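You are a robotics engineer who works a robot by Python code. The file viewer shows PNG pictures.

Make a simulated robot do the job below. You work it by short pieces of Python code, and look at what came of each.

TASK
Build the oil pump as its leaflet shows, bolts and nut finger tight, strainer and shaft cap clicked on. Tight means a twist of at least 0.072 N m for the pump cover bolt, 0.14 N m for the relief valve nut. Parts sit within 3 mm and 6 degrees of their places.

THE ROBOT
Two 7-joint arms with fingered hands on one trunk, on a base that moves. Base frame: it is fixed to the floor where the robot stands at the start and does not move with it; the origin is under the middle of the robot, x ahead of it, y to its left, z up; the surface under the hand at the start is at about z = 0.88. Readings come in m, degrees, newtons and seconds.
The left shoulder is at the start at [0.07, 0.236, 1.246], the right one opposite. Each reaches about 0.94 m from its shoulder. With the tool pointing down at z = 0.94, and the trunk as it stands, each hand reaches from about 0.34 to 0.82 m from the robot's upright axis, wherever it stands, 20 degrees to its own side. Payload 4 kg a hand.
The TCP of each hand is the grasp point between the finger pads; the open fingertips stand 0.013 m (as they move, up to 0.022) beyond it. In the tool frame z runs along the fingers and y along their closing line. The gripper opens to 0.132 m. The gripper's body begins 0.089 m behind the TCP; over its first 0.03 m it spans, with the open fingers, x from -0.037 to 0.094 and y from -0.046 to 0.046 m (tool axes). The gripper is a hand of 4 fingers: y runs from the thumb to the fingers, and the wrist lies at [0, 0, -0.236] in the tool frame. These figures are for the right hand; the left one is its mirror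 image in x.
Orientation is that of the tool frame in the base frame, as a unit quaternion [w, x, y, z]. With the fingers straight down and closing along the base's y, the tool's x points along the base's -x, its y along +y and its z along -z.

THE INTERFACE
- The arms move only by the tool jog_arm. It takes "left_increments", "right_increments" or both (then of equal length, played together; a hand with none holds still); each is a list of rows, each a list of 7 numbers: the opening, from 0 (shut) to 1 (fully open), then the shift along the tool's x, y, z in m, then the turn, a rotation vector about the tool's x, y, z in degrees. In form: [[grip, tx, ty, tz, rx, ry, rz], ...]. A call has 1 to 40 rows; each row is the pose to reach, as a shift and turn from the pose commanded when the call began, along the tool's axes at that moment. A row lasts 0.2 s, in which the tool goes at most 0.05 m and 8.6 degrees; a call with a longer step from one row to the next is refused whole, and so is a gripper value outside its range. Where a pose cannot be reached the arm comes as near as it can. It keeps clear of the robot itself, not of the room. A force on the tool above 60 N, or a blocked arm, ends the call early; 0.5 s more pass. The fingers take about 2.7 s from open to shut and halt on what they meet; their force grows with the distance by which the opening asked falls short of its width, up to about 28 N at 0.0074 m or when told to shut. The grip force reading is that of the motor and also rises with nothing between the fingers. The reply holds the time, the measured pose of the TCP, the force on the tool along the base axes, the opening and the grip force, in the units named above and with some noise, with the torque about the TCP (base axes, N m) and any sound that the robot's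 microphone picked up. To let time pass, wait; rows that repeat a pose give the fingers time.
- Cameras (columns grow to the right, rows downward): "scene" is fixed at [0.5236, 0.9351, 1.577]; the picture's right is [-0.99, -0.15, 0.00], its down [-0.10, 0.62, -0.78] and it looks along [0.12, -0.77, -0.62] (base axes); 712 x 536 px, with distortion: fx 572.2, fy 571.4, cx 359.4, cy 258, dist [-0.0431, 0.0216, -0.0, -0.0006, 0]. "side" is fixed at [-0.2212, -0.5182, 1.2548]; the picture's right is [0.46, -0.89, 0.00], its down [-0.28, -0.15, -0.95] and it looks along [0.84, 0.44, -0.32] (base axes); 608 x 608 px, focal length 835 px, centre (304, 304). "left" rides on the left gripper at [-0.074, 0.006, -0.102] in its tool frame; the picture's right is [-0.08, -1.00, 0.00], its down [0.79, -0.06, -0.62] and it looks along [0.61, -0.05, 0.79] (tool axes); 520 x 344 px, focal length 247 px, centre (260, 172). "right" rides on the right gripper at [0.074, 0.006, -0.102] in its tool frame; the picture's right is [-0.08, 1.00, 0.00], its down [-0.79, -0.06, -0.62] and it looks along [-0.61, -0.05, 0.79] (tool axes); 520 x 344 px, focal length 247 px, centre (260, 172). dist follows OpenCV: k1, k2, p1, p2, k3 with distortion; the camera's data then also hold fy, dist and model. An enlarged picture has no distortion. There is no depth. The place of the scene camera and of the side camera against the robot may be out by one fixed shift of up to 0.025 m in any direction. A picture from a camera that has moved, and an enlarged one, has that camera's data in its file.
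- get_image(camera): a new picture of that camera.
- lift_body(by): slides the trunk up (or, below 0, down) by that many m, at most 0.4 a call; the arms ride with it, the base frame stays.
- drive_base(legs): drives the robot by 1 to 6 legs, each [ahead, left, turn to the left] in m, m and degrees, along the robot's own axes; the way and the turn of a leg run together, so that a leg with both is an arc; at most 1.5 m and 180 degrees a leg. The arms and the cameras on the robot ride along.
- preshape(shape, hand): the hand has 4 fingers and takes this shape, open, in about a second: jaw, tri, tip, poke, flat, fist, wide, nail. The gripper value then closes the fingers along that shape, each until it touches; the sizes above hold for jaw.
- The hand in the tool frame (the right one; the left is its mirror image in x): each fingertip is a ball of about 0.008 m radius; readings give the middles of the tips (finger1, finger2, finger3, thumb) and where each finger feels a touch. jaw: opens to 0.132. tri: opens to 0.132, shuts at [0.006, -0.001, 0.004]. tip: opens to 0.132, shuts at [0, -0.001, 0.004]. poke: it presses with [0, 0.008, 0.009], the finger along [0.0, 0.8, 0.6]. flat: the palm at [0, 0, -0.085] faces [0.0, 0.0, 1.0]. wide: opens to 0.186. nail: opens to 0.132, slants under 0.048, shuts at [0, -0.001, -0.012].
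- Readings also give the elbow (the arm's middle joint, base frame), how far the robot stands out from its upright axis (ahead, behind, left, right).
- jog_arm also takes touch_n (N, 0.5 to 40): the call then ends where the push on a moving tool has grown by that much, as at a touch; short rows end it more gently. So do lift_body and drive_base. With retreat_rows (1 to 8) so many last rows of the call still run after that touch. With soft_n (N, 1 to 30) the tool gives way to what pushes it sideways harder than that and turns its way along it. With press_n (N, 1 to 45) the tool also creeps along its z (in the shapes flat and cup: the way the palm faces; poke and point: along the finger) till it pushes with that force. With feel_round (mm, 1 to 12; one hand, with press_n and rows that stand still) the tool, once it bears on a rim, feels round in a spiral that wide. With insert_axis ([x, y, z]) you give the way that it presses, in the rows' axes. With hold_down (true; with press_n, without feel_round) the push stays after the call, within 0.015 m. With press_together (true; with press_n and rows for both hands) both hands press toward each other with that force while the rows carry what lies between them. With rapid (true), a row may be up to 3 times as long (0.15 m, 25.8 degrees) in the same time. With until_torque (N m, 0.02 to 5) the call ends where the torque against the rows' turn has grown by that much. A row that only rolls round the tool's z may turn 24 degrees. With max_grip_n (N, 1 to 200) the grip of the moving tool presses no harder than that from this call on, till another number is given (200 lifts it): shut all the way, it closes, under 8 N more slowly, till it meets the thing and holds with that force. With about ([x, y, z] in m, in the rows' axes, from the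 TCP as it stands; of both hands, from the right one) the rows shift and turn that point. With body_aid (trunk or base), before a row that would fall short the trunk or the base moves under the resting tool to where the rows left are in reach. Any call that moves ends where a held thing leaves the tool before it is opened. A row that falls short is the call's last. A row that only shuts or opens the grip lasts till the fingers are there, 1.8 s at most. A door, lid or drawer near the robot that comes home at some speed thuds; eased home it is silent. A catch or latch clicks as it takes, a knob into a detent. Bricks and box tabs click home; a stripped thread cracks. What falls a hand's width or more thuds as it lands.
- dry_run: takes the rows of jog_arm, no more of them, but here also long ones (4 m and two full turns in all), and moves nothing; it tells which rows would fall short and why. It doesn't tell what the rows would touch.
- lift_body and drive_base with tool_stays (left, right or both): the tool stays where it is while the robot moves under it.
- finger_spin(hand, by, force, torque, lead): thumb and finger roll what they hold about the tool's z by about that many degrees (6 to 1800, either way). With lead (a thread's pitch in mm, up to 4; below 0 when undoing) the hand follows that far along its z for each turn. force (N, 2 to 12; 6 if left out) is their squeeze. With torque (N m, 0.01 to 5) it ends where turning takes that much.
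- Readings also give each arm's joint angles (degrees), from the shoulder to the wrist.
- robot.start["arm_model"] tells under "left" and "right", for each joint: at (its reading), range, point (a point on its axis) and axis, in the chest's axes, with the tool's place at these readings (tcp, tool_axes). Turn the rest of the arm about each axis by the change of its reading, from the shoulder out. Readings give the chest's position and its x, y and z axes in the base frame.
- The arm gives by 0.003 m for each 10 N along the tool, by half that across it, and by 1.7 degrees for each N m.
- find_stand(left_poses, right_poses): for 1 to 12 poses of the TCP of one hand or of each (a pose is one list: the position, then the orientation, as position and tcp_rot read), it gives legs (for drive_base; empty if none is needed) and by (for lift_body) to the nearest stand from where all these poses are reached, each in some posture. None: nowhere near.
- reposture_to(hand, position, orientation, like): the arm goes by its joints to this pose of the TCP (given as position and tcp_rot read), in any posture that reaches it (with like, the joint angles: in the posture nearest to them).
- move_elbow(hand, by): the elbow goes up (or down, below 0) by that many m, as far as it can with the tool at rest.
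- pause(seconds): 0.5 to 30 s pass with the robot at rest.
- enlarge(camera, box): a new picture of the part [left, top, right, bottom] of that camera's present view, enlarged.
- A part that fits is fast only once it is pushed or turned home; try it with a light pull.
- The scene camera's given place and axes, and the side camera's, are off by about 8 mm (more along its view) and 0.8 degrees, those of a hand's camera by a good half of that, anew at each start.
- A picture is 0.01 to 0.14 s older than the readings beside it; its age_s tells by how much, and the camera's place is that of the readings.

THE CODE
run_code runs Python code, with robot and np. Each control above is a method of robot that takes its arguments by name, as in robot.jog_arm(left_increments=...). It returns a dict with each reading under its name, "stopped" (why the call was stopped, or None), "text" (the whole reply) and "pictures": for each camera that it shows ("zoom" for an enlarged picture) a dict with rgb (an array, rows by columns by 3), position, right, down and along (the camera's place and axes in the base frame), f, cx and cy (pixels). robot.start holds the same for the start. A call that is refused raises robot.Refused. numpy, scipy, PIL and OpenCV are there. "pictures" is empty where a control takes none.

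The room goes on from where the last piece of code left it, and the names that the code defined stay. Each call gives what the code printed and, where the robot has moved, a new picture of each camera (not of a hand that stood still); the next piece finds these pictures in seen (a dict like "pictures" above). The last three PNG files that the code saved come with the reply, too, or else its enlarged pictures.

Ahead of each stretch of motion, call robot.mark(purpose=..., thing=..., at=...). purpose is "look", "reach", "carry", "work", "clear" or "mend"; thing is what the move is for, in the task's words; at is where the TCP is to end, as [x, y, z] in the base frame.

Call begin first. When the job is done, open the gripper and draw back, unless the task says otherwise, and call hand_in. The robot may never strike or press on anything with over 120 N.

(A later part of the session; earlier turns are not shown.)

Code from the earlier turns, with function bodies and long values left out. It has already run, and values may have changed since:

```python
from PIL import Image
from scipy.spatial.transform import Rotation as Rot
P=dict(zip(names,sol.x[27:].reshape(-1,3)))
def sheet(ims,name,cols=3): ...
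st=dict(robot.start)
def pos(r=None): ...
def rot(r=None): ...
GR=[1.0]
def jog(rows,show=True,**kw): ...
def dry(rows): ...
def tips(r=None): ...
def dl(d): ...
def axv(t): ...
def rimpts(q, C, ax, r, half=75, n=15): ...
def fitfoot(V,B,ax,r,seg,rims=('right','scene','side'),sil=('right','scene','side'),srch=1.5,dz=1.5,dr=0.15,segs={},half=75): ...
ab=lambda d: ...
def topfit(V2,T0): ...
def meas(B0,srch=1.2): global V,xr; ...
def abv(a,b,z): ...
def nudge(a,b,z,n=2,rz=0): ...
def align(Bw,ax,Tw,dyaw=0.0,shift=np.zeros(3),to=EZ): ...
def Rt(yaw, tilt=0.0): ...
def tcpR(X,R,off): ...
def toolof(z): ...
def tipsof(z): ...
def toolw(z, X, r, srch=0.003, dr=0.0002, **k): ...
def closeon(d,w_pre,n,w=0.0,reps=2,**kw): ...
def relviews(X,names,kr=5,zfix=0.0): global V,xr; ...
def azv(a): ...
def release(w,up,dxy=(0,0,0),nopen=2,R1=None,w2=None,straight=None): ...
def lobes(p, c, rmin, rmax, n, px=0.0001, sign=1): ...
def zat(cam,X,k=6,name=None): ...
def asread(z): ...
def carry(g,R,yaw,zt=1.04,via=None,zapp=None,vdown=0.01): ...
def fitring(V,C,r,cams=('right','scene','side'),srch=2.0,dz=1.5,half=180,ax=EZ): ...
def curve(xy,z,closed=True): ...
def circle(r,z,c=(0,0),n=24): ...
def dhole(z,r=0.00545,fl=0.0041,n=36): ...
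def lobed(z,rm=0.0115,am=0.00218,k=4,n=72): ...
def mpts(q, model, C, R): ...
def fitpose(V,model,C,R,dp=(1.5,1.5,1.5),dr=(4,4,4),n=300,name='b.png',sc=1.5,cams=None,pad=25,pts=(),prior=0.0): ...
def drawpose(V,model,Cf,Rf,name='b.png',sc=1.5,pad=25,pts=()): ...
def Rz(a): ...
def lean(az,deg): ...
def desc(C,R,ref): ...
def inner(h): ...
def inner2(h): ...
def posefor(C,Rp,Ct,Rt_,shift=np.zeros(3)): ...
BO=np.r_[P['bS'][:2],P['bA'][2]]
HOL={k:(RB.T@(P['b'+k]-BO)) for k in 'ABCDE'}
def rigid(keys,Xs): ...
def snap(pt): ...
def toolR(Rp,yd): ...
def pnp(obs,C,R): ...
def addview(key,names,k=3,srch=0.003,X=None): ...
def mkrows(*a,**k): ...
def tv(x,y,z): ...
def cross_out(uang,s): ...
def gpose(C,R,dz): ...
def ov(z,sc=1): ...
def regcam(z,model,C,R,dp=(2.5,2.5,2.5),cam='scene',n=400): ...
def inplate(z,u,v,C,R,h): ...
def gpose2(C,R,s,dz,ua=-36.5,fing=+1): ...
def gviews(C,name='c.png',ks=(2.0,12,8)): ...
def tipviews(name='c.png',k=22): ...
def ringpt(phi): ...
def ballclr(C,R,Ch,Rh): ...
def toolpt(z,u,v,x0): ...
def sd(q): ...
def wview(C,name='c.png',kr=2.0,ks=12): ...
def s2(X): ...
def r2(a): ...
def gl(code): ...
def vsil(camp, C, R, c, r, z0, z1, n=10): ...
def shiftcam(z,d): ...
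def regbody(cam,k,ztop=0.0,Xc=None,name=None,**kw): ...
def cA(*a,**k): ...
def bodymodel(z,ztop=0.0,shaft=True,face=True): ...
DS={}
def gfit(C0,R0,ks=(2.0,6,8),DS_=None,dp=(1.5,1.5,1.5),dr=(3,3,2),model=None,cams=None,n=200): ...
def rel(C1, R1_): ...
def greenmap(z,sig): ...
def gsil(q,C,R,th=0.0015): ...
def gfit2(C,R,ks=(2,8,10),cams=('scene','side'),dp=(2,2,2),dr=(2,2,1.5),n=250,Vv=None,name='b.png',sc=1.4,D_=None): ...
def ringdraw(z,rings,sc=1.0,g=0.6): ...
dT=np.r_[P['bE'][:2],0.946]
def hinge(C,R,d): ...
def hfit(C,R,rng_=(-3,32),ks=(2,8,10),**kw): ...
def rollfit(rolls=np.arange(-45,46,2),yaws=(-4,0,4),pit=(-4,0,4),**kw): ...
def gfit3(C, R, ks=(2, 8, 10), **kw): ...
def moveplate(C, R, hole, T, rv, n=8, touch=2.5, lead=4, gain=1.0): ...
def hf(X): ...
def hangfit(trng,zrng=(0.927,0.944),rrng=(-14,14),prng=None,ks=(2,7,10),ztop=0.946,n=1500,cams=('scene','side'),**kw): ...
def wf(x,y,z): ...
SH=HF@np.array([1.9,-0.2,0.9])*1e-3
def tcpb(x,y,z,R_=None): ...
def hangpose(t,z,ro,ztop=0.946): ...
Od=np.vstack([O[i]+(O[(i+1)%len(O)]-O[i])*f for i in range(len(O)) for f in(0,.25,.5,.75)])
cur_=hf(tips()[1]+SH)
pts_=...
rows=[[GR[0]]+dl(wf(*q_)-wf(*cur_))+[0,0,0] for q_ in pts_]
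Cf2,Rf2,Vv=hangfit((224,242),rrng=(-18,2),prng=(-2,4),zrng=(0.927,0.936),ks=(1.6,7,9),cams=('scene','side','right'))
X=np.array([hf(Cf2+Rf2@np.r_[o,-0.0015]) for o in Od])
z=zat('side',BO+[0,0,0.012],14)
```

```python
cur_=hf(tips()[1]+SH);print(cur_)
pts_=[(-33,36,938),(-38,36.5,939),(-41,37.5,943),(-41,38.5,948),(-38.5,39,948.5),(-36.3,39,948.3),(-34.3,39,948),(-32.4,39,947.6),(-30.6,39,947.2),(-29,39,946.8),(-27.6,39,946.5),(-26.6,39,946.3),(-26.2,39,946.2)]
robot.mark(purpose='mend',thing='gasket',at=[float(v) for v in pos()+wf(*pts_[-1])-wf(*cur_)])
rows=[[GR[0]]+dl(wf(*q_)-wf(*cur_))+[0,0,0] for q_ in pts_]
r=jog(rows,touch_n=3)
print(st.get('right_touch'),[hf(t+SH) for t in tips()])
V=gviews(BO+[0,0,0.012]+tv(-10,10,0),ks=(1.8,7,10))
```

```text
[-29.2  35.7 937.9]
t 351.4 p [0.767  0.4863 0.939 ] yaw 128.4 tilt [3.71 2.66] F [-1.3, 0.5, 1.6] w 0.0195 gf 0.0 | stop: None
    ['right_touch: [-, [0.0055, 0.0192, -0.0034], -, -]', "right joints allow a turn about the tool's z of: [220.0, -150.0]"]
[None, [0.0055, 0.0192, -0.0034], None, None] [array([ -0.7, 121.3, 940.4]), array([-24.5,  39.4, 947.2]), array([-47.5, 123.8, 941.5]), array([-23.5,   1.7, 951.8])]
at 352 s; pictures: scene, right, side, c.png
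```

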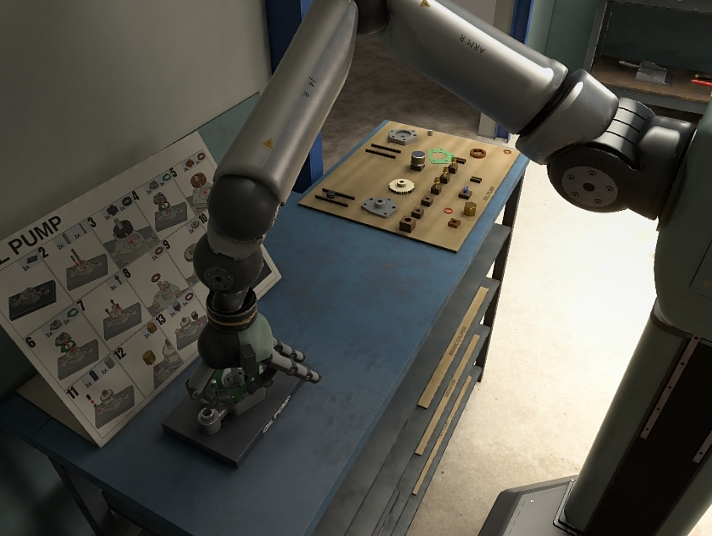

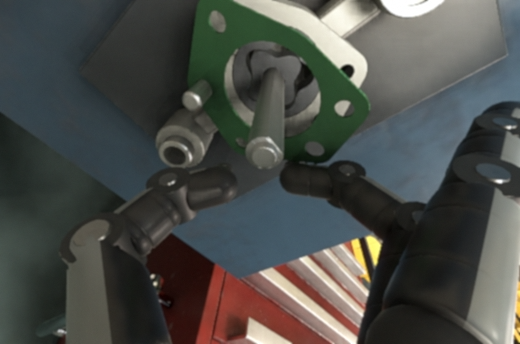

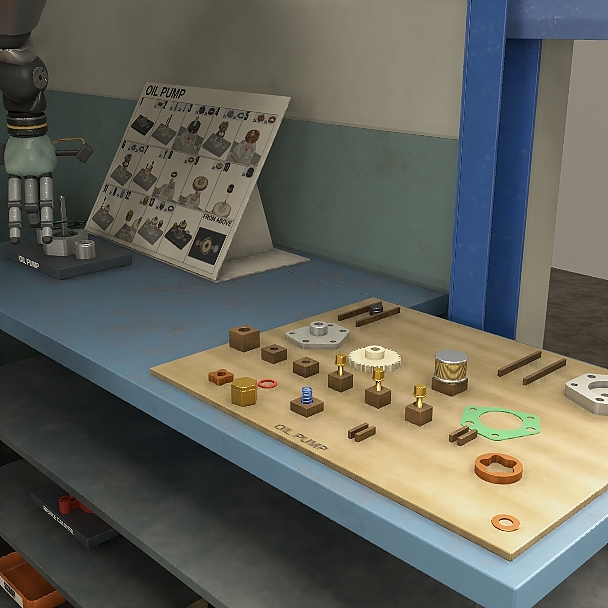

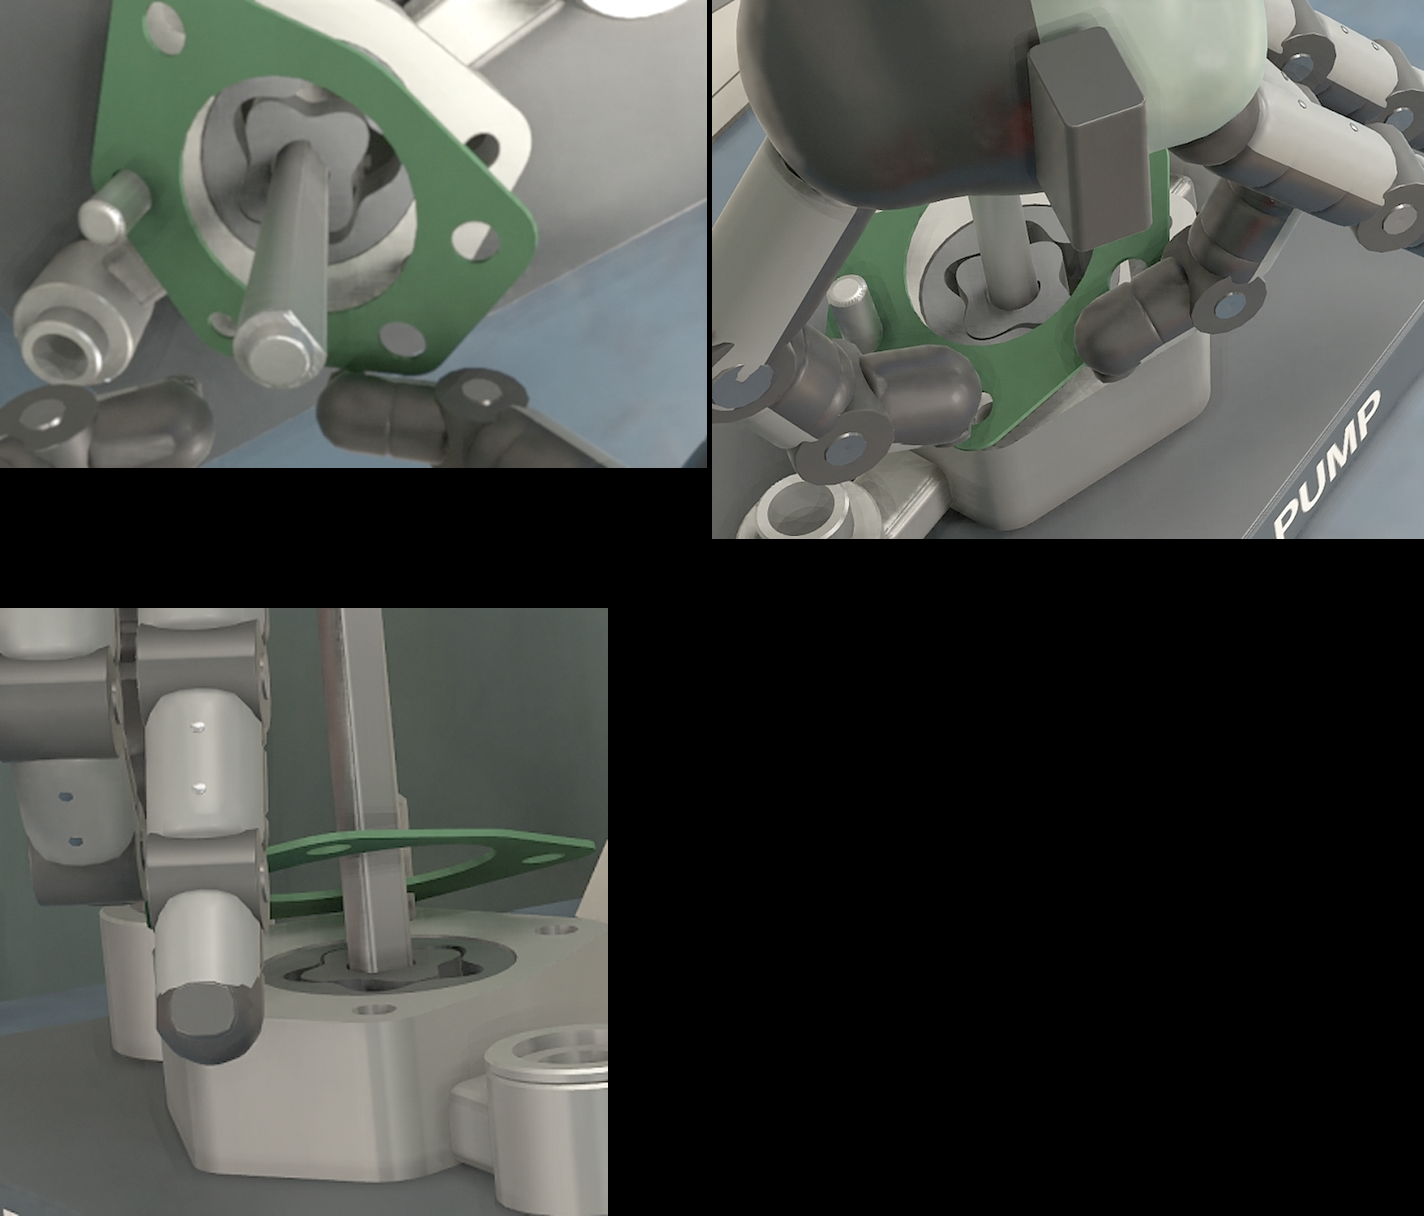

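```python
DS['right'],_,_=regbody('right',1.6)
Cf2,Rf2,Vv=hangfit((232,248),rrng=(8,28),prng=(-2,4),zrng=(0.929,0.939),ks=(1.5,7,9),cams=('scene','side','right'));desc(Cf2,Rf2,BO);o_=rel(Cf2,Rf2)
for k in HOL: print(k,hf(Cf2+Rf2@HOL[k]))
X=np.array([hf(Cf2+Rf2@np.r_[o,-0.0015]) for o in Od]);print('lowest',X[X[:,2].argmin()],'leftmost',X[X[:,0].argmin()])
```

```text
right body seen off by [-1.09 -1.87] [-1.8  1.1  0.5]
coarse [244.6 929.9  14.5   1.3]
at [-0.54  4.12 15.33] lean 22.1 toward 60 turn 247.5
S upright minus hole: tool [1.7  1.32] dist 2.32 plate z there 0.9432
E upright minus hole: tool [0.06 1.18] dist 1.31 plate z there 0.9315
C upright minus hole: tool [4.44 5.11] dist 7.44 plate z there 0.9488
A [ 40.5  10.1 940. ]
B [ 11.2  55.4 952.8]
C [-10.2  46.3 946.2]
D [-14.4  10.8 932.1]
E [ 14.4  -3.2 931.1]
lowest [ 13.5 -10.8 926.4] leftmost [-22.4  11.1 929.4]
at 352 s; pictures: b.png
```

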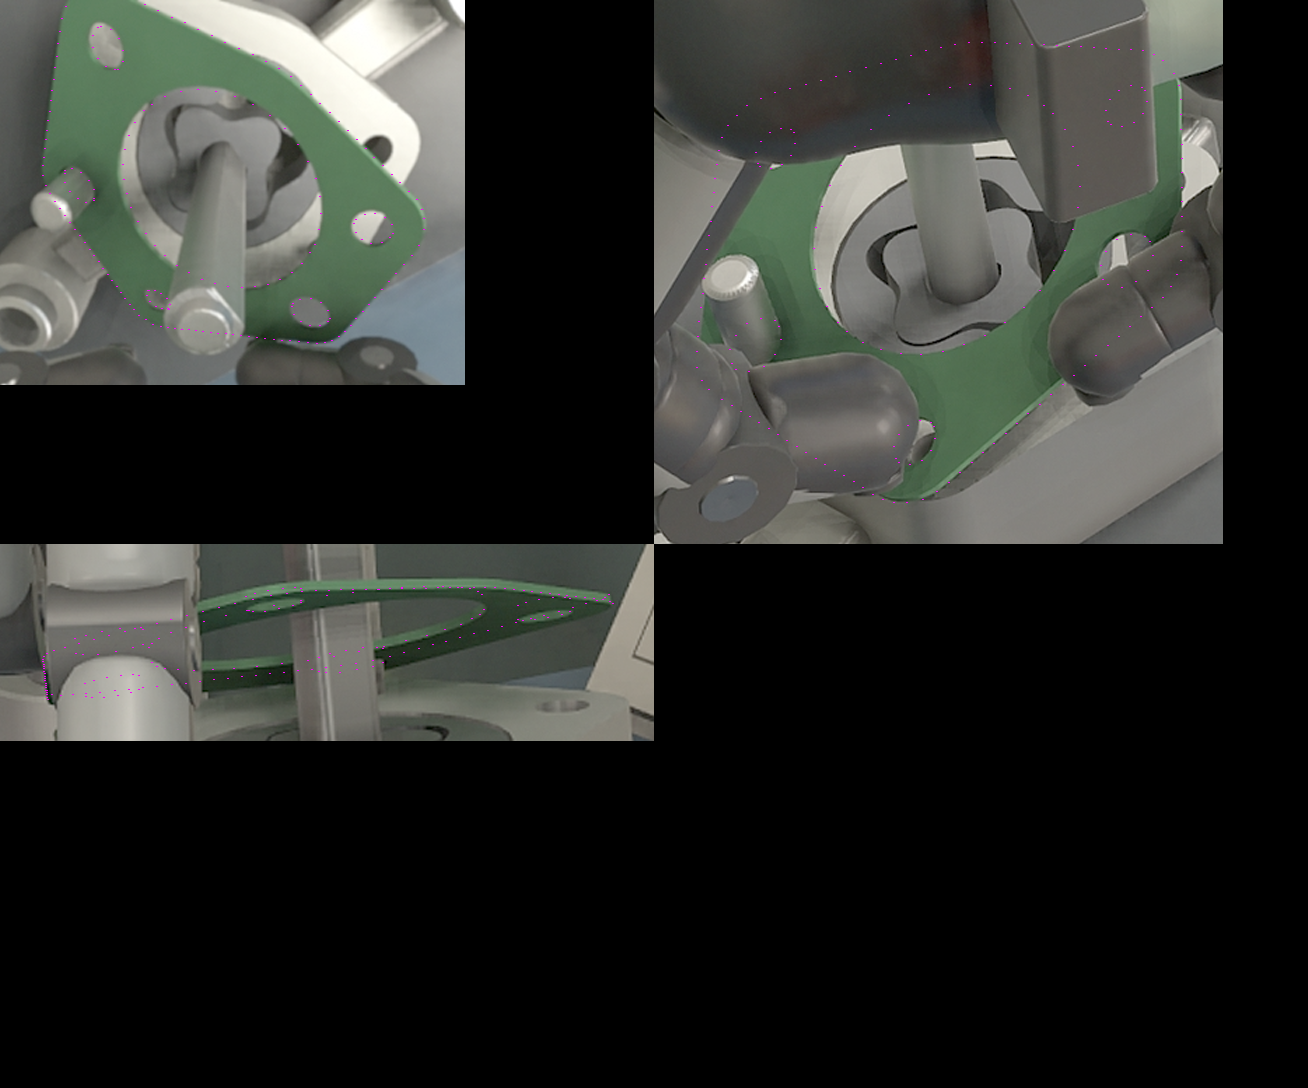

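```python
cur_=hf(tips()[1]+SH);print(cur_)
d=wf(*(cur_+[4.2,2.5,0.3]))-wf(*cur_)
robot.mark(purpose='work',thing='gasket',at=[float(v) for v in pos()+d])
rows=[[GR[0]]+dl(d*i/7)+[0,0,0] for i in range(1,8)]
r=jog(rows,touch_n=2.5)
print(st.get('right_touch'),[hf(t+SH) for t in tips()])
V=gviews(BO+[0,0,0.012]+tv(-10,10,0),ks=(1.8,7,10))
```

```text
[-24.5  39.4 947.2]
t 353.2 p [0.7669 0.4807 0.9386] yaw 128.5 tilt [3.6  2.71] F [-0.5, 0.4, 0.3] w 0.0199 gf 0.2 | stop: None
    ["right joints allow a turn about the tool's z of: [220.0, -150.0]"]
None [array([  3.9, 124.8, 940. ]), array([-20.1,  42.9, 946.8]), array([-42.9, 127.4, 941.2]), array([-19.2,   5.3, 951.4])]
at 353 s; pictures: scene, right, side, c.png
```

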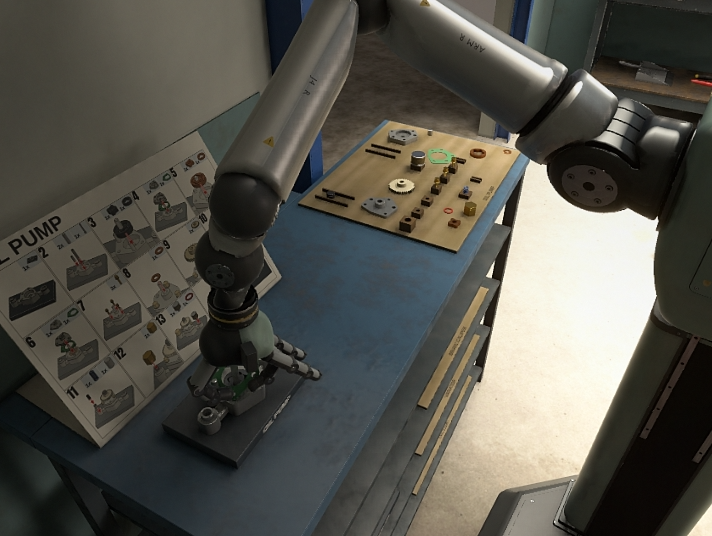

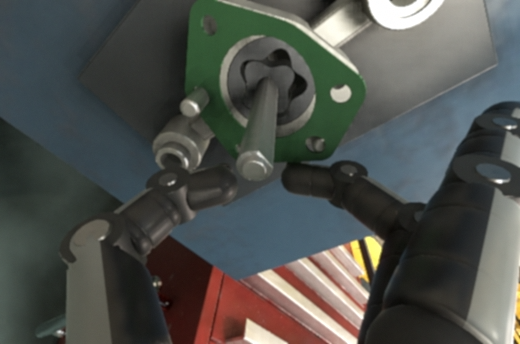

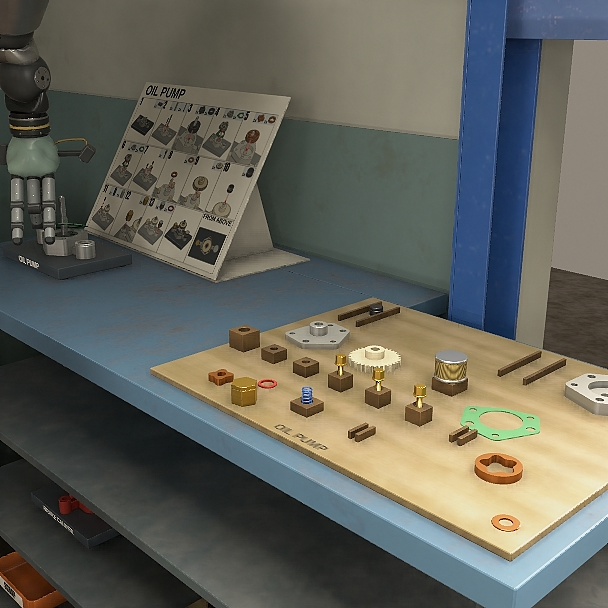

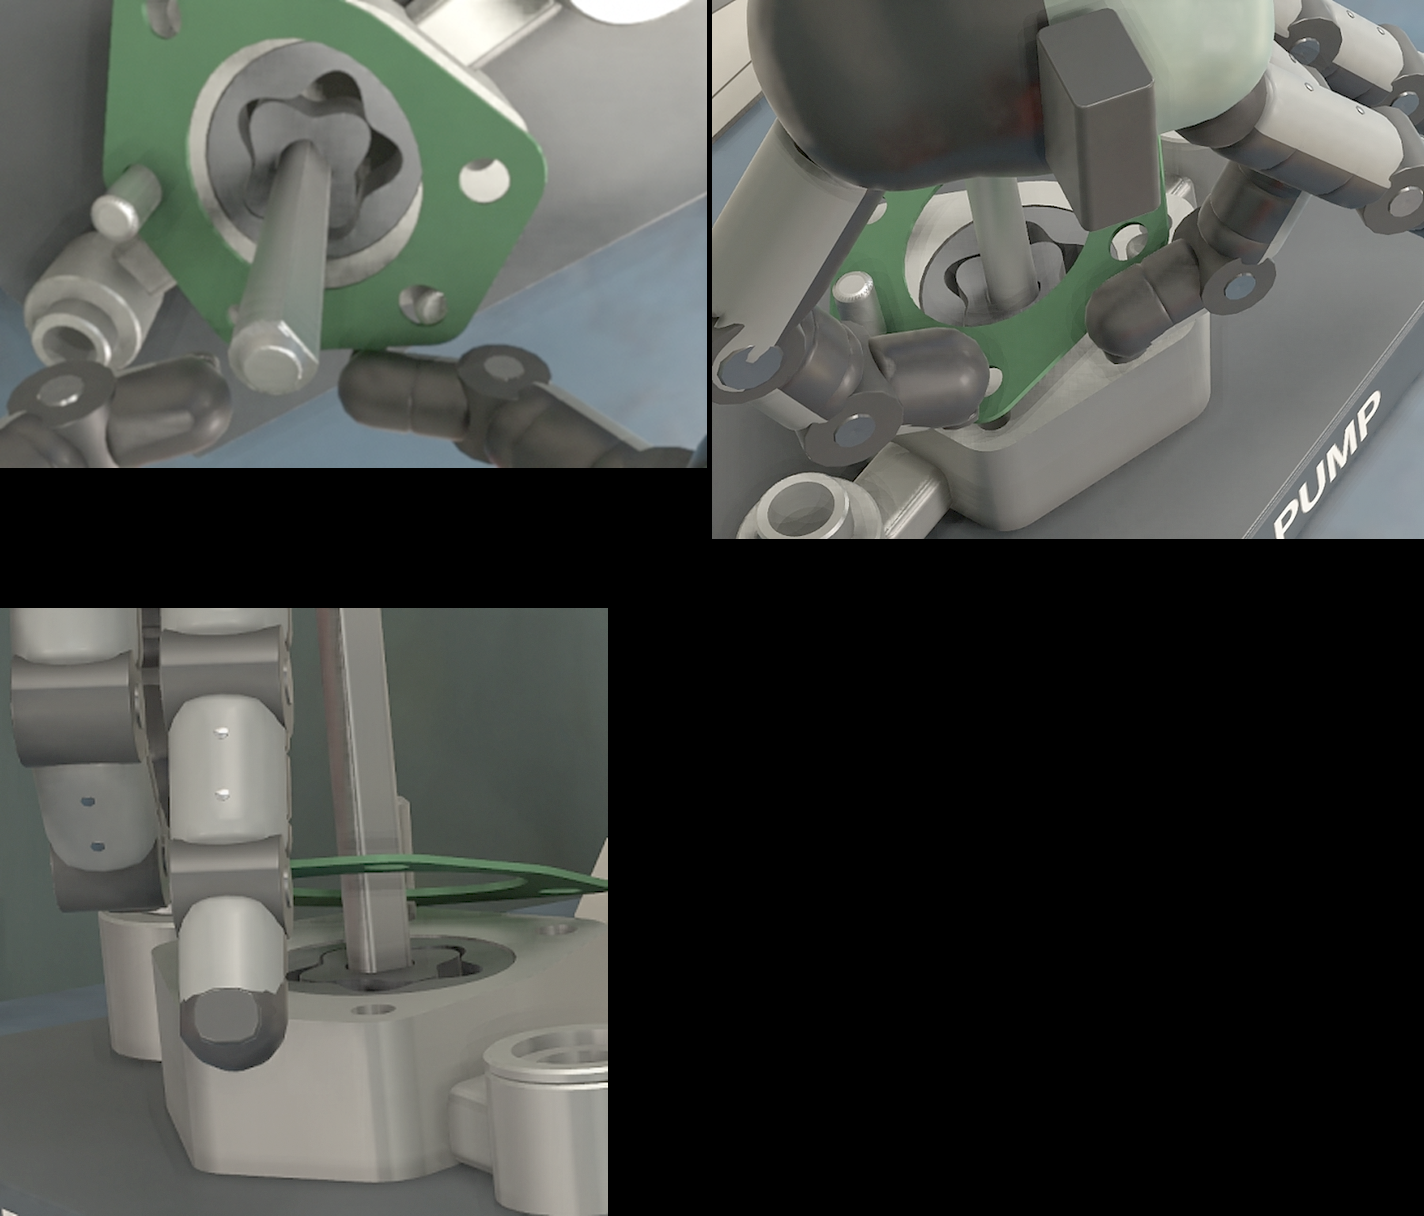

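```python
DS['right'],_,_=regbody('right',1.6)
Cf2,Rf2,Vv=hangfit((246,256),rrng=(-2,14),prng=(-3,3),zrng=(0.928,0.937),ks=(1.5,7,9),cams=('scene','side','right'));desc(Cf2,Rf2,BO);o_=rel(Cf2,Rf2)
for k in HOL: print(k,hf(Cf2+Rf2@HOL[k]))
X=np.array([hf(Cf2+Rf2@np.r_[o,-0.0015]) for o in Od]);print('lowest',X[X[:,2].argmin()],'leftmost',X[X[:,0].argmin()])
cT=np.r_[P['bC'][:2],0.946];ims=[]
for cam,k,s_ in(('scene',30,1.0),('right',7,1.37)):
    z=shiftcam(zat(cam,cT,k),DS[cam]);ims.append(ringdraw(z,[(Cf2+Rf2@HOL['C'],0.0043,(255,0,255),Rf2),(cT,0.003,(0,255,255))],s_))
sheet(ims,'c.png',2)
```

```text
right body seen off by [ 0.24 -2.08] [-0.6  1.9  0.7]
coarse [254.2 930.2   6.   -0.7]
at [ 2.64 -0.71 14.34] lean 19.9 toward 42 turn 254.3
S upright minus hole: tool [-3.88 -0.8 ] dist 3.99 plate z there 0.9408
E upright minus hole: tool [-0.97 -1.03] dist 1.49 plate z there 0.9298
C upright minus hole: tool [-3.88  1.03] dist 4.03 plate z there 0.9487
A [ 43.7   9.9 934.7]
B [ 21.   57.7 951.5]
C [ -1.9  50.5 948.4]
D [-11.5  15.6 935.6]
E [ 15.5  -0.9 930.2]
lowest [ 16.4  -8.7 925.8] leftmost [-19.7  14.6 933.4]
at 353 s; pictures: b.png, c.png
```

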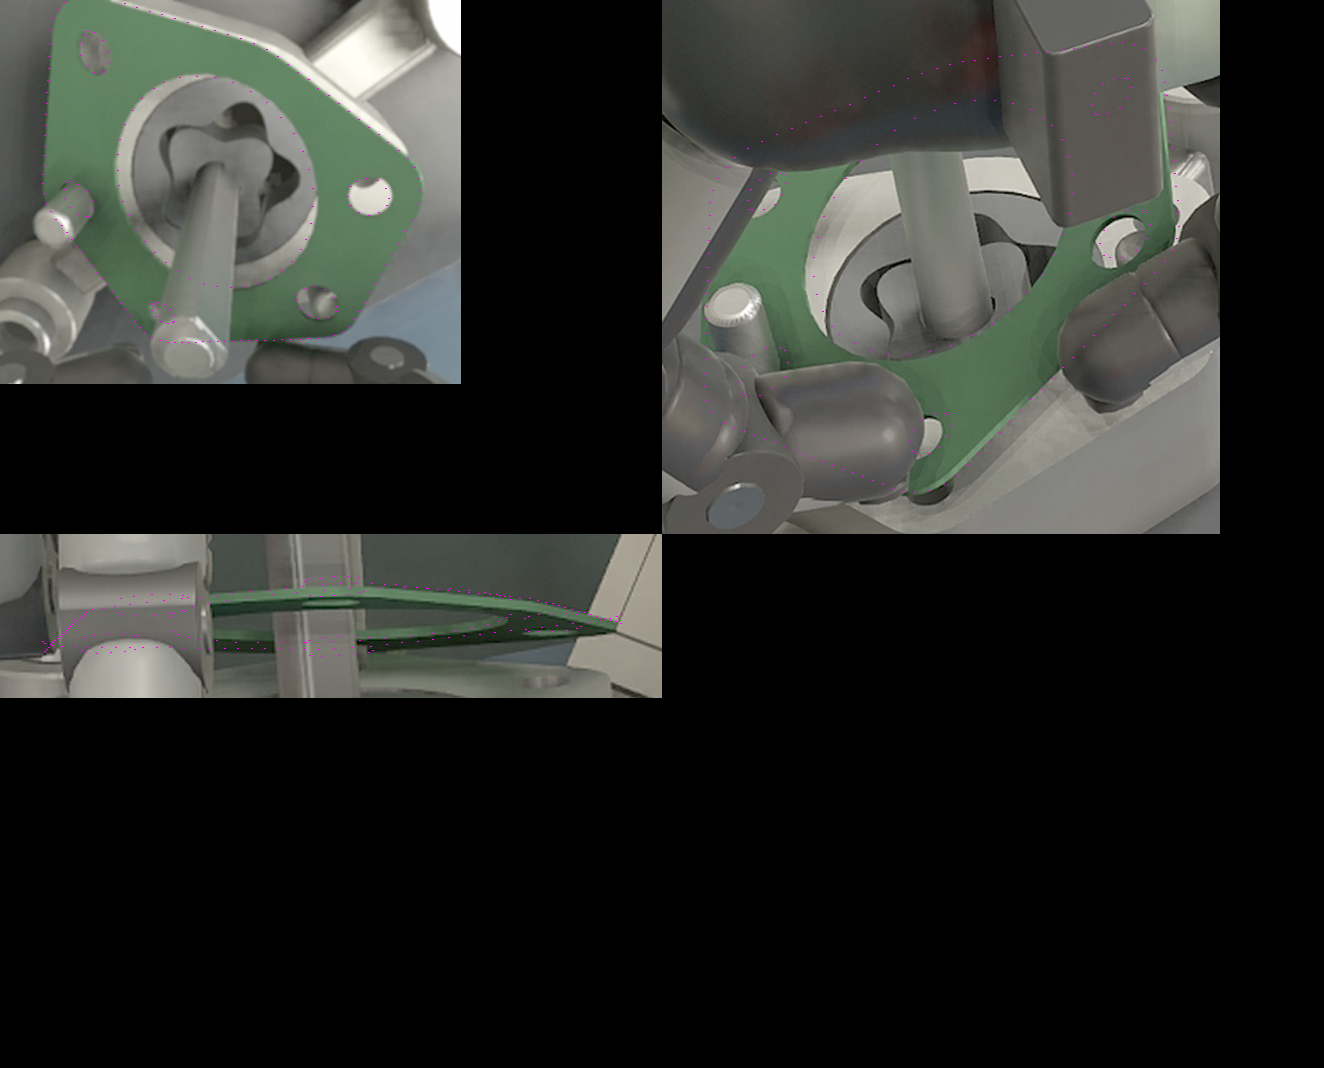

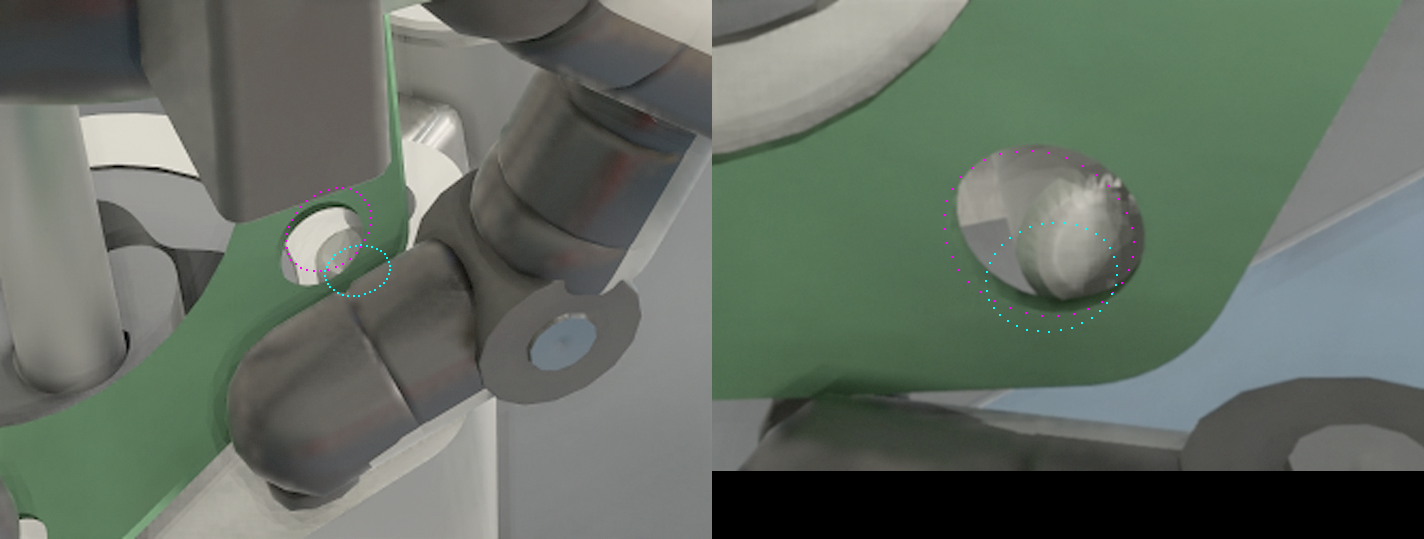

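```python
cur_=hf(tips()[1]+SH);fb=rot().T@(tips()[1]-pos());R0_=rot()
Rp=Rt(163.4,0.0)
rad_=np.array([-0.35,0.94]);c0=np.array([-5.8,51.6])
pts_=[(-23,43.5,947,0),(-27,47,946.5,0),(-28.5,54,944.5,0.08),(-27,62,941.5,0.26),(-23,68,938.5,0.5),(-18.5,70.5,937,0.72),(-14.5,70,936.5,0.9),(*(c0+rad_*17),936.5,1),(*(c0+rad_*15),936.5,1)]
rv=Rot.from_matrix(R0_.T@Rp).as_rotvec();rows=[]
for x,y,z,f in pts_:
    R_=R0_@Rot.from_rotvec(rv*f).as_matrix();rows.append([GR[0]+(0.026/0.132-GR[0])*0]+dl(wf(x,y,z)-SH-R_@fb-pos())+[float(v) for v in np.degrees(rv*f)])
print(np.abs(np.diff(np.array(rows)[:,4:],axis=0)).max())
rows2=[]
for a_,b_ in zip([[GR[0],0,0,0,0,0,0]]+rows[:-1],rows):
    if np.linalg.norm(np.array(b_[4:])-a_[4:])>8: rows2.append([float(v) for v in (np.array(a_)+b_)/2])
    rows2.append(b_)
robot.mark(purpose='reach',thing='dowel',at=[float(v) for v in wf(*pts_[-1][:3])-SH-Rp@fb])
print(dry(rows2))
r=jog(rows2,touch_n=3)
print(st.get('right_touch'),[hf(t+SH) for t in tips()])
V=gviews(cT-[0,0,0.006],ks=(2.2,9,12))
```

```text
8.36893028031
every row is in reach
right fingertips at the last pose, as now bent (base frame): [[0.737, 0.362, 0.937], [0.74, 0.448, 0.938], [0.693, 0.374, 0.939], [0.751, 0.485, 0.94]]
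t 355.9 p [0.7443 0.4642 0.9282] yaw 162.9 tilt [ 0.1  -0.13] F [0.2, -0.8, 0.3] w 0.0199 gf 0.1 | stop: None
    ["right joints allow a turn about the tool's z of: [250.0, -110.0]"]
None [array([ 55.2, 121.4, 937.7]), array([-11. ,  67.1, 937.9]), array([ 17.9, 149.9, 939.1]), array([-31.6,  35.3, 939.5])]
at 356 s; pictures: scene, right, side, c.png
```

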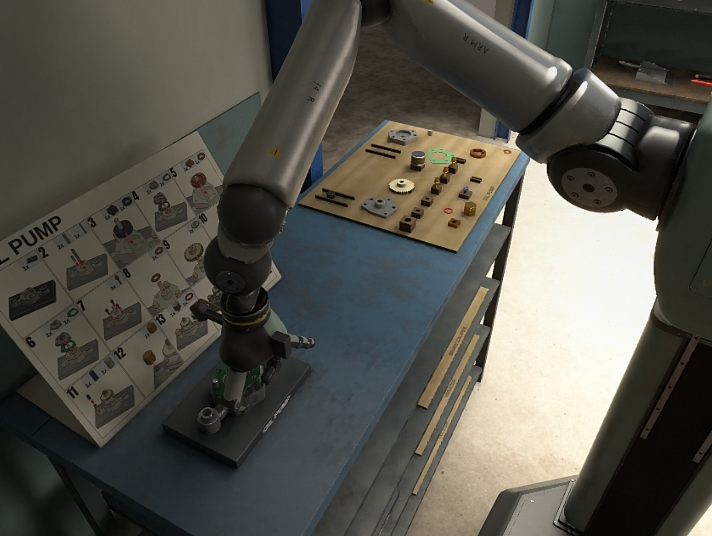

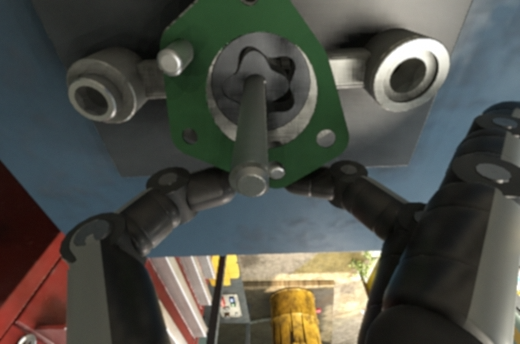

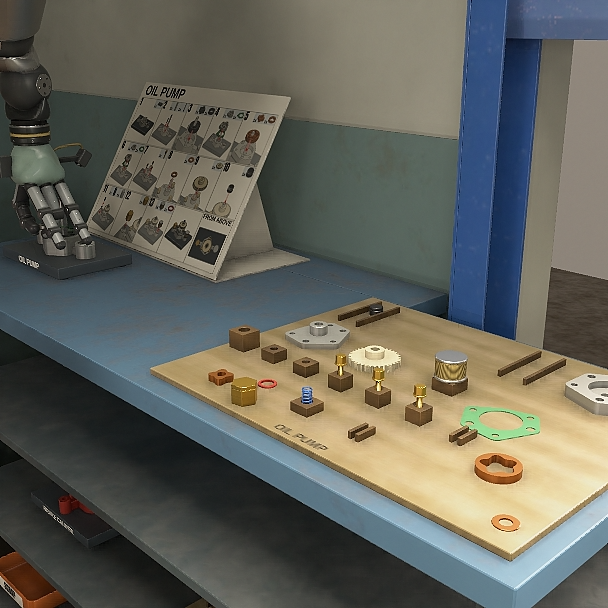

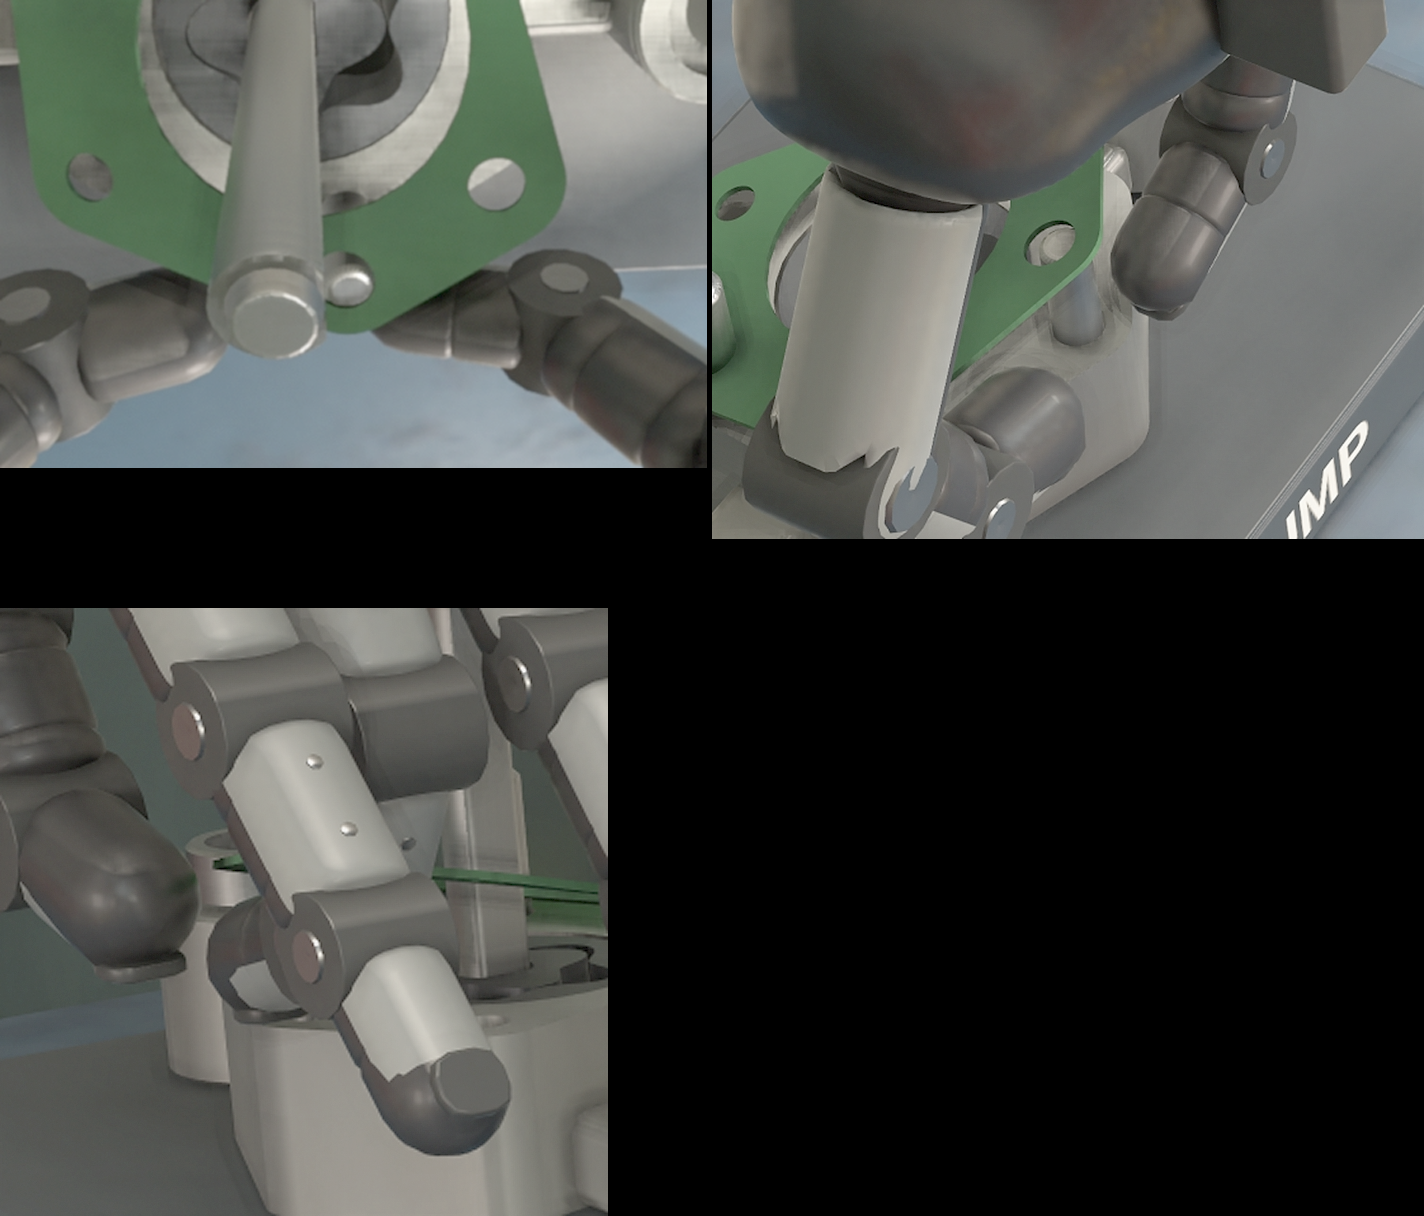

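```python
ims=[]
for cam,k,s_ in(('scene',24,1.0),('right',7,1.37)):
    z=zat(cam,cT-[0,0,0.003],k);ims.append(ringdraw(z,[(cT,0.003,(0,255,255))]+([(tips()[1]+SH,0.0076,(255,0,255))] if cam=='scene' else []),s_))
sheet(ims,'c.png',2)
```

```text
at 356 s; pictures: c.png
```

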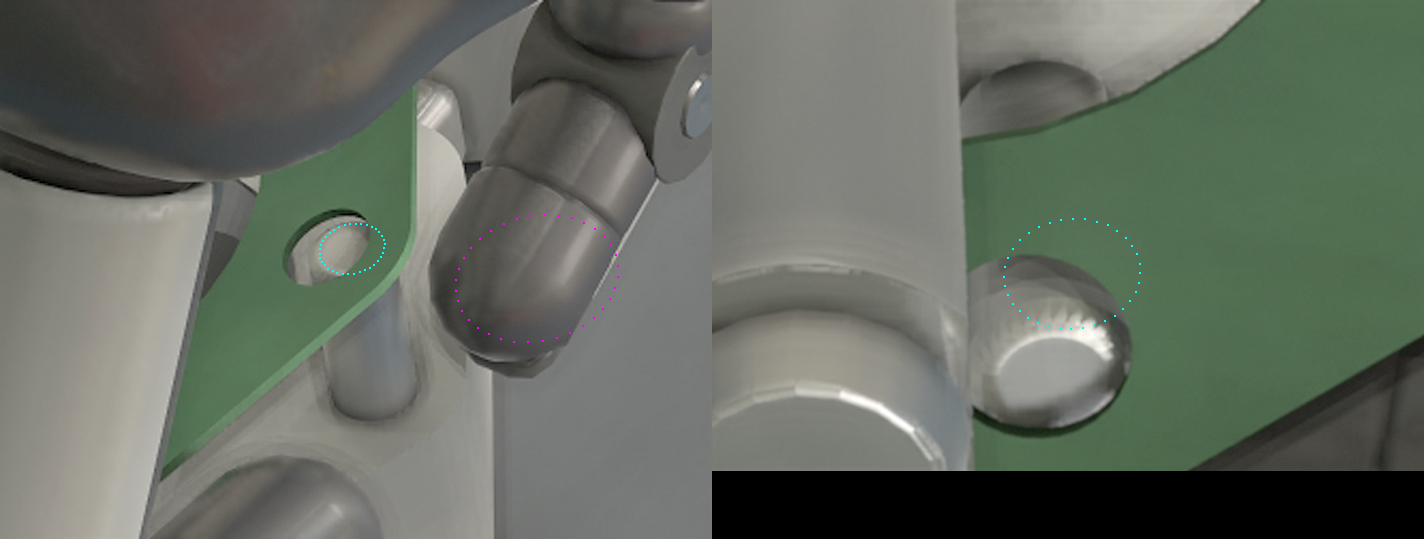

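```python
d=wf(*(c0-rad_*5.5),936)-wf(*c0,937)
robot.mark(purpose='work',thing='gasket',at=[float(v) for v in pos()+d])
fr=[0.2,0.36,0.48,0.58,0.67,0.76,0.84,0.92,1.0]
rows=[[GR[0]]+dl(np.r_[d[:2]*f,d[2]*min(1,f*2.5)])+[0,0,0] for f in fr]
r=jog(rows,touch_n=2.5)
print(st.get('right_touch'),[hf(t+SH) for t in tips()])
V=gviews(cT-[0,0,0.006],ks=(2.2,12,12))
```

```text
t 358.3 p [0.7497 0.4662 0.9256] yaw 162.8 tilt [ 0.1  -0.13] F [-1.6, -0.8, 0.2] w 0.0208 gf 0.0 | stop: stopped in row 9 (right hand): the force on the tool changed by as much as was asked; the commanded pose now lies on the row's line, as far along as the tool got
    ['right_touch: [-, [0.0052, 0.0135, -0.0047], -, -]', "right joints allow a turn about the tool's z of: [250.0, -110.0]", "stopped in row 9 (right hand): the force on the tool changed by as much as was asked; the commanded pose now lies on the row's line, as far along as the tool got"]
[None, [0.0052, 0.0135, -0.0047], None, None] [array([ 57.7, 116.5, 936. ]), array([ -8.6,  62.7, 936.1]), array([ 19.5, 144.5, 936.5]), array([-29.8,  29.8, 936.9])]
at 358 s; pictures: scene, right, side, c.png
```

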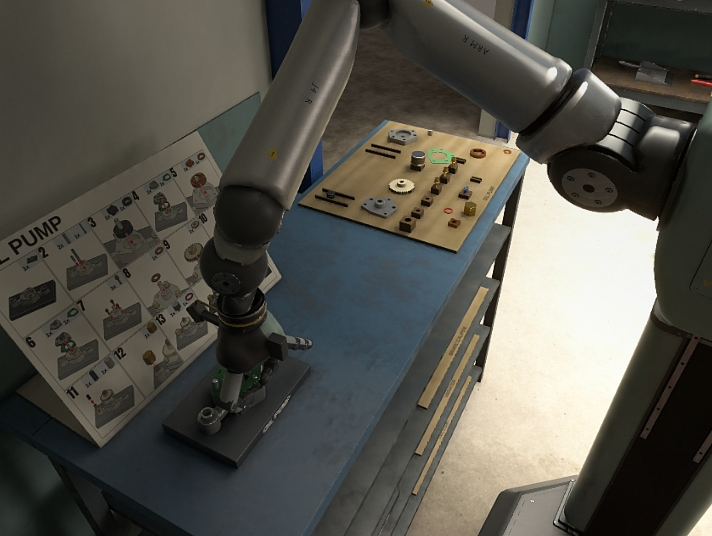

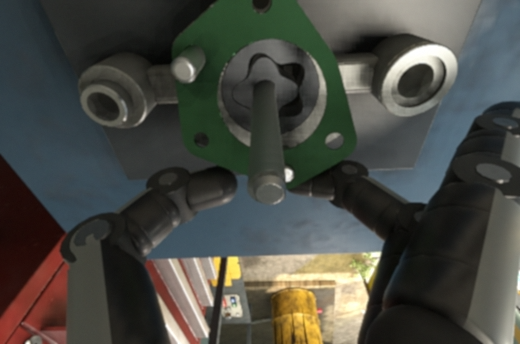

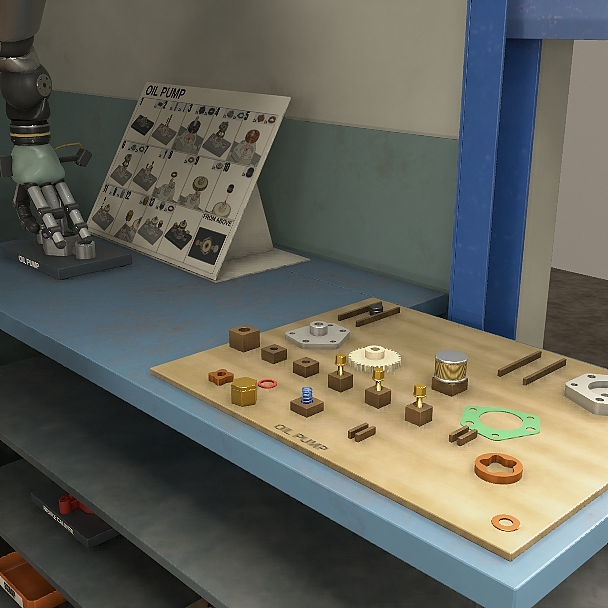

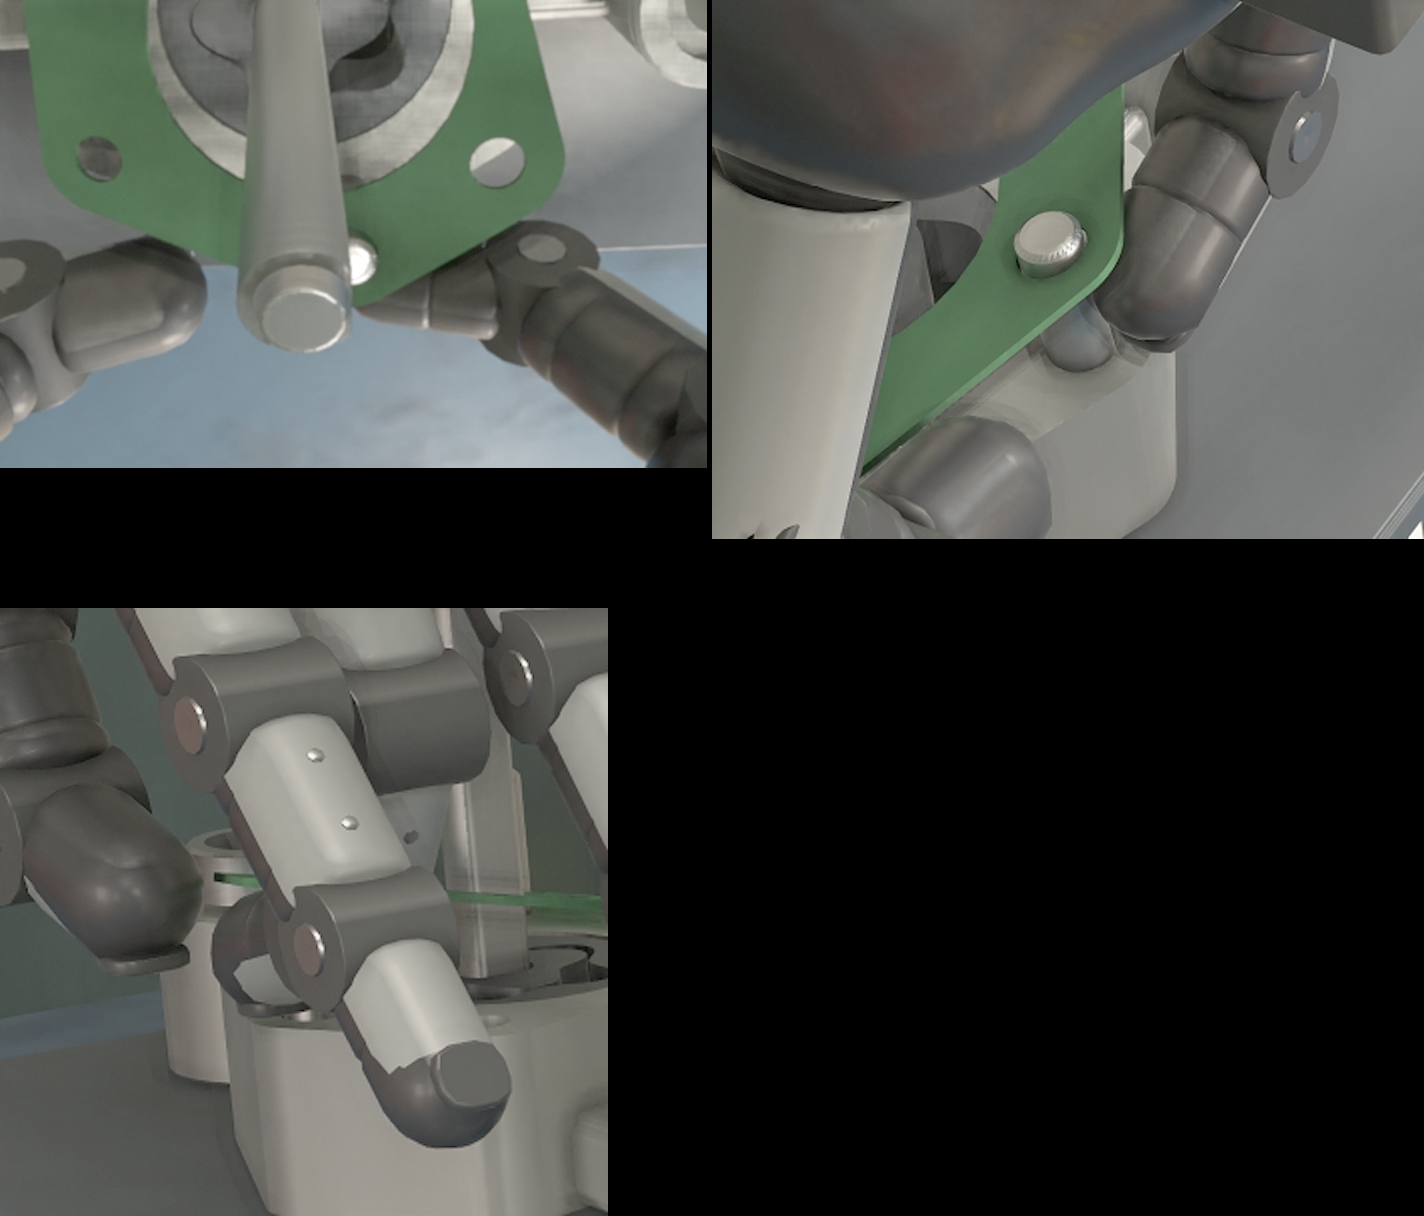

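```python
u_=wf(*(c0+rad_*1),0)-wf(*c0,0)
p0=pos()
robot.mark(purpose='clear',thing='gasket',at=[float(v) for v in p0+u_*20+[0,0,0.025]])
rows=[[GR[0]]+dl(u_*a_+[0,0,z_*1e-3])+[0,0,0] for a_,z_ in((1.5,0),(4,0),(7.5,0),(11,0),(15,1.5),(18,6),(20,14),(20,22),(20,25))]
r=jog(rows)
V=gviews(BO+[0,0,0.005],ks=(1.6,8,12))
```

```text
t 360.4 p [0.7293 0.4603 0.951 ] yaw 162.8 tilt [0.13 0.1 ] F [0.1, -0.3, -0.4] w 0.0192 gf 0.1 | stop: None
    ["right joints allow a turn about the tool's z of: [250.0, -110.0]"]
at 360 s; pictures: scene, right, side, c.png
```

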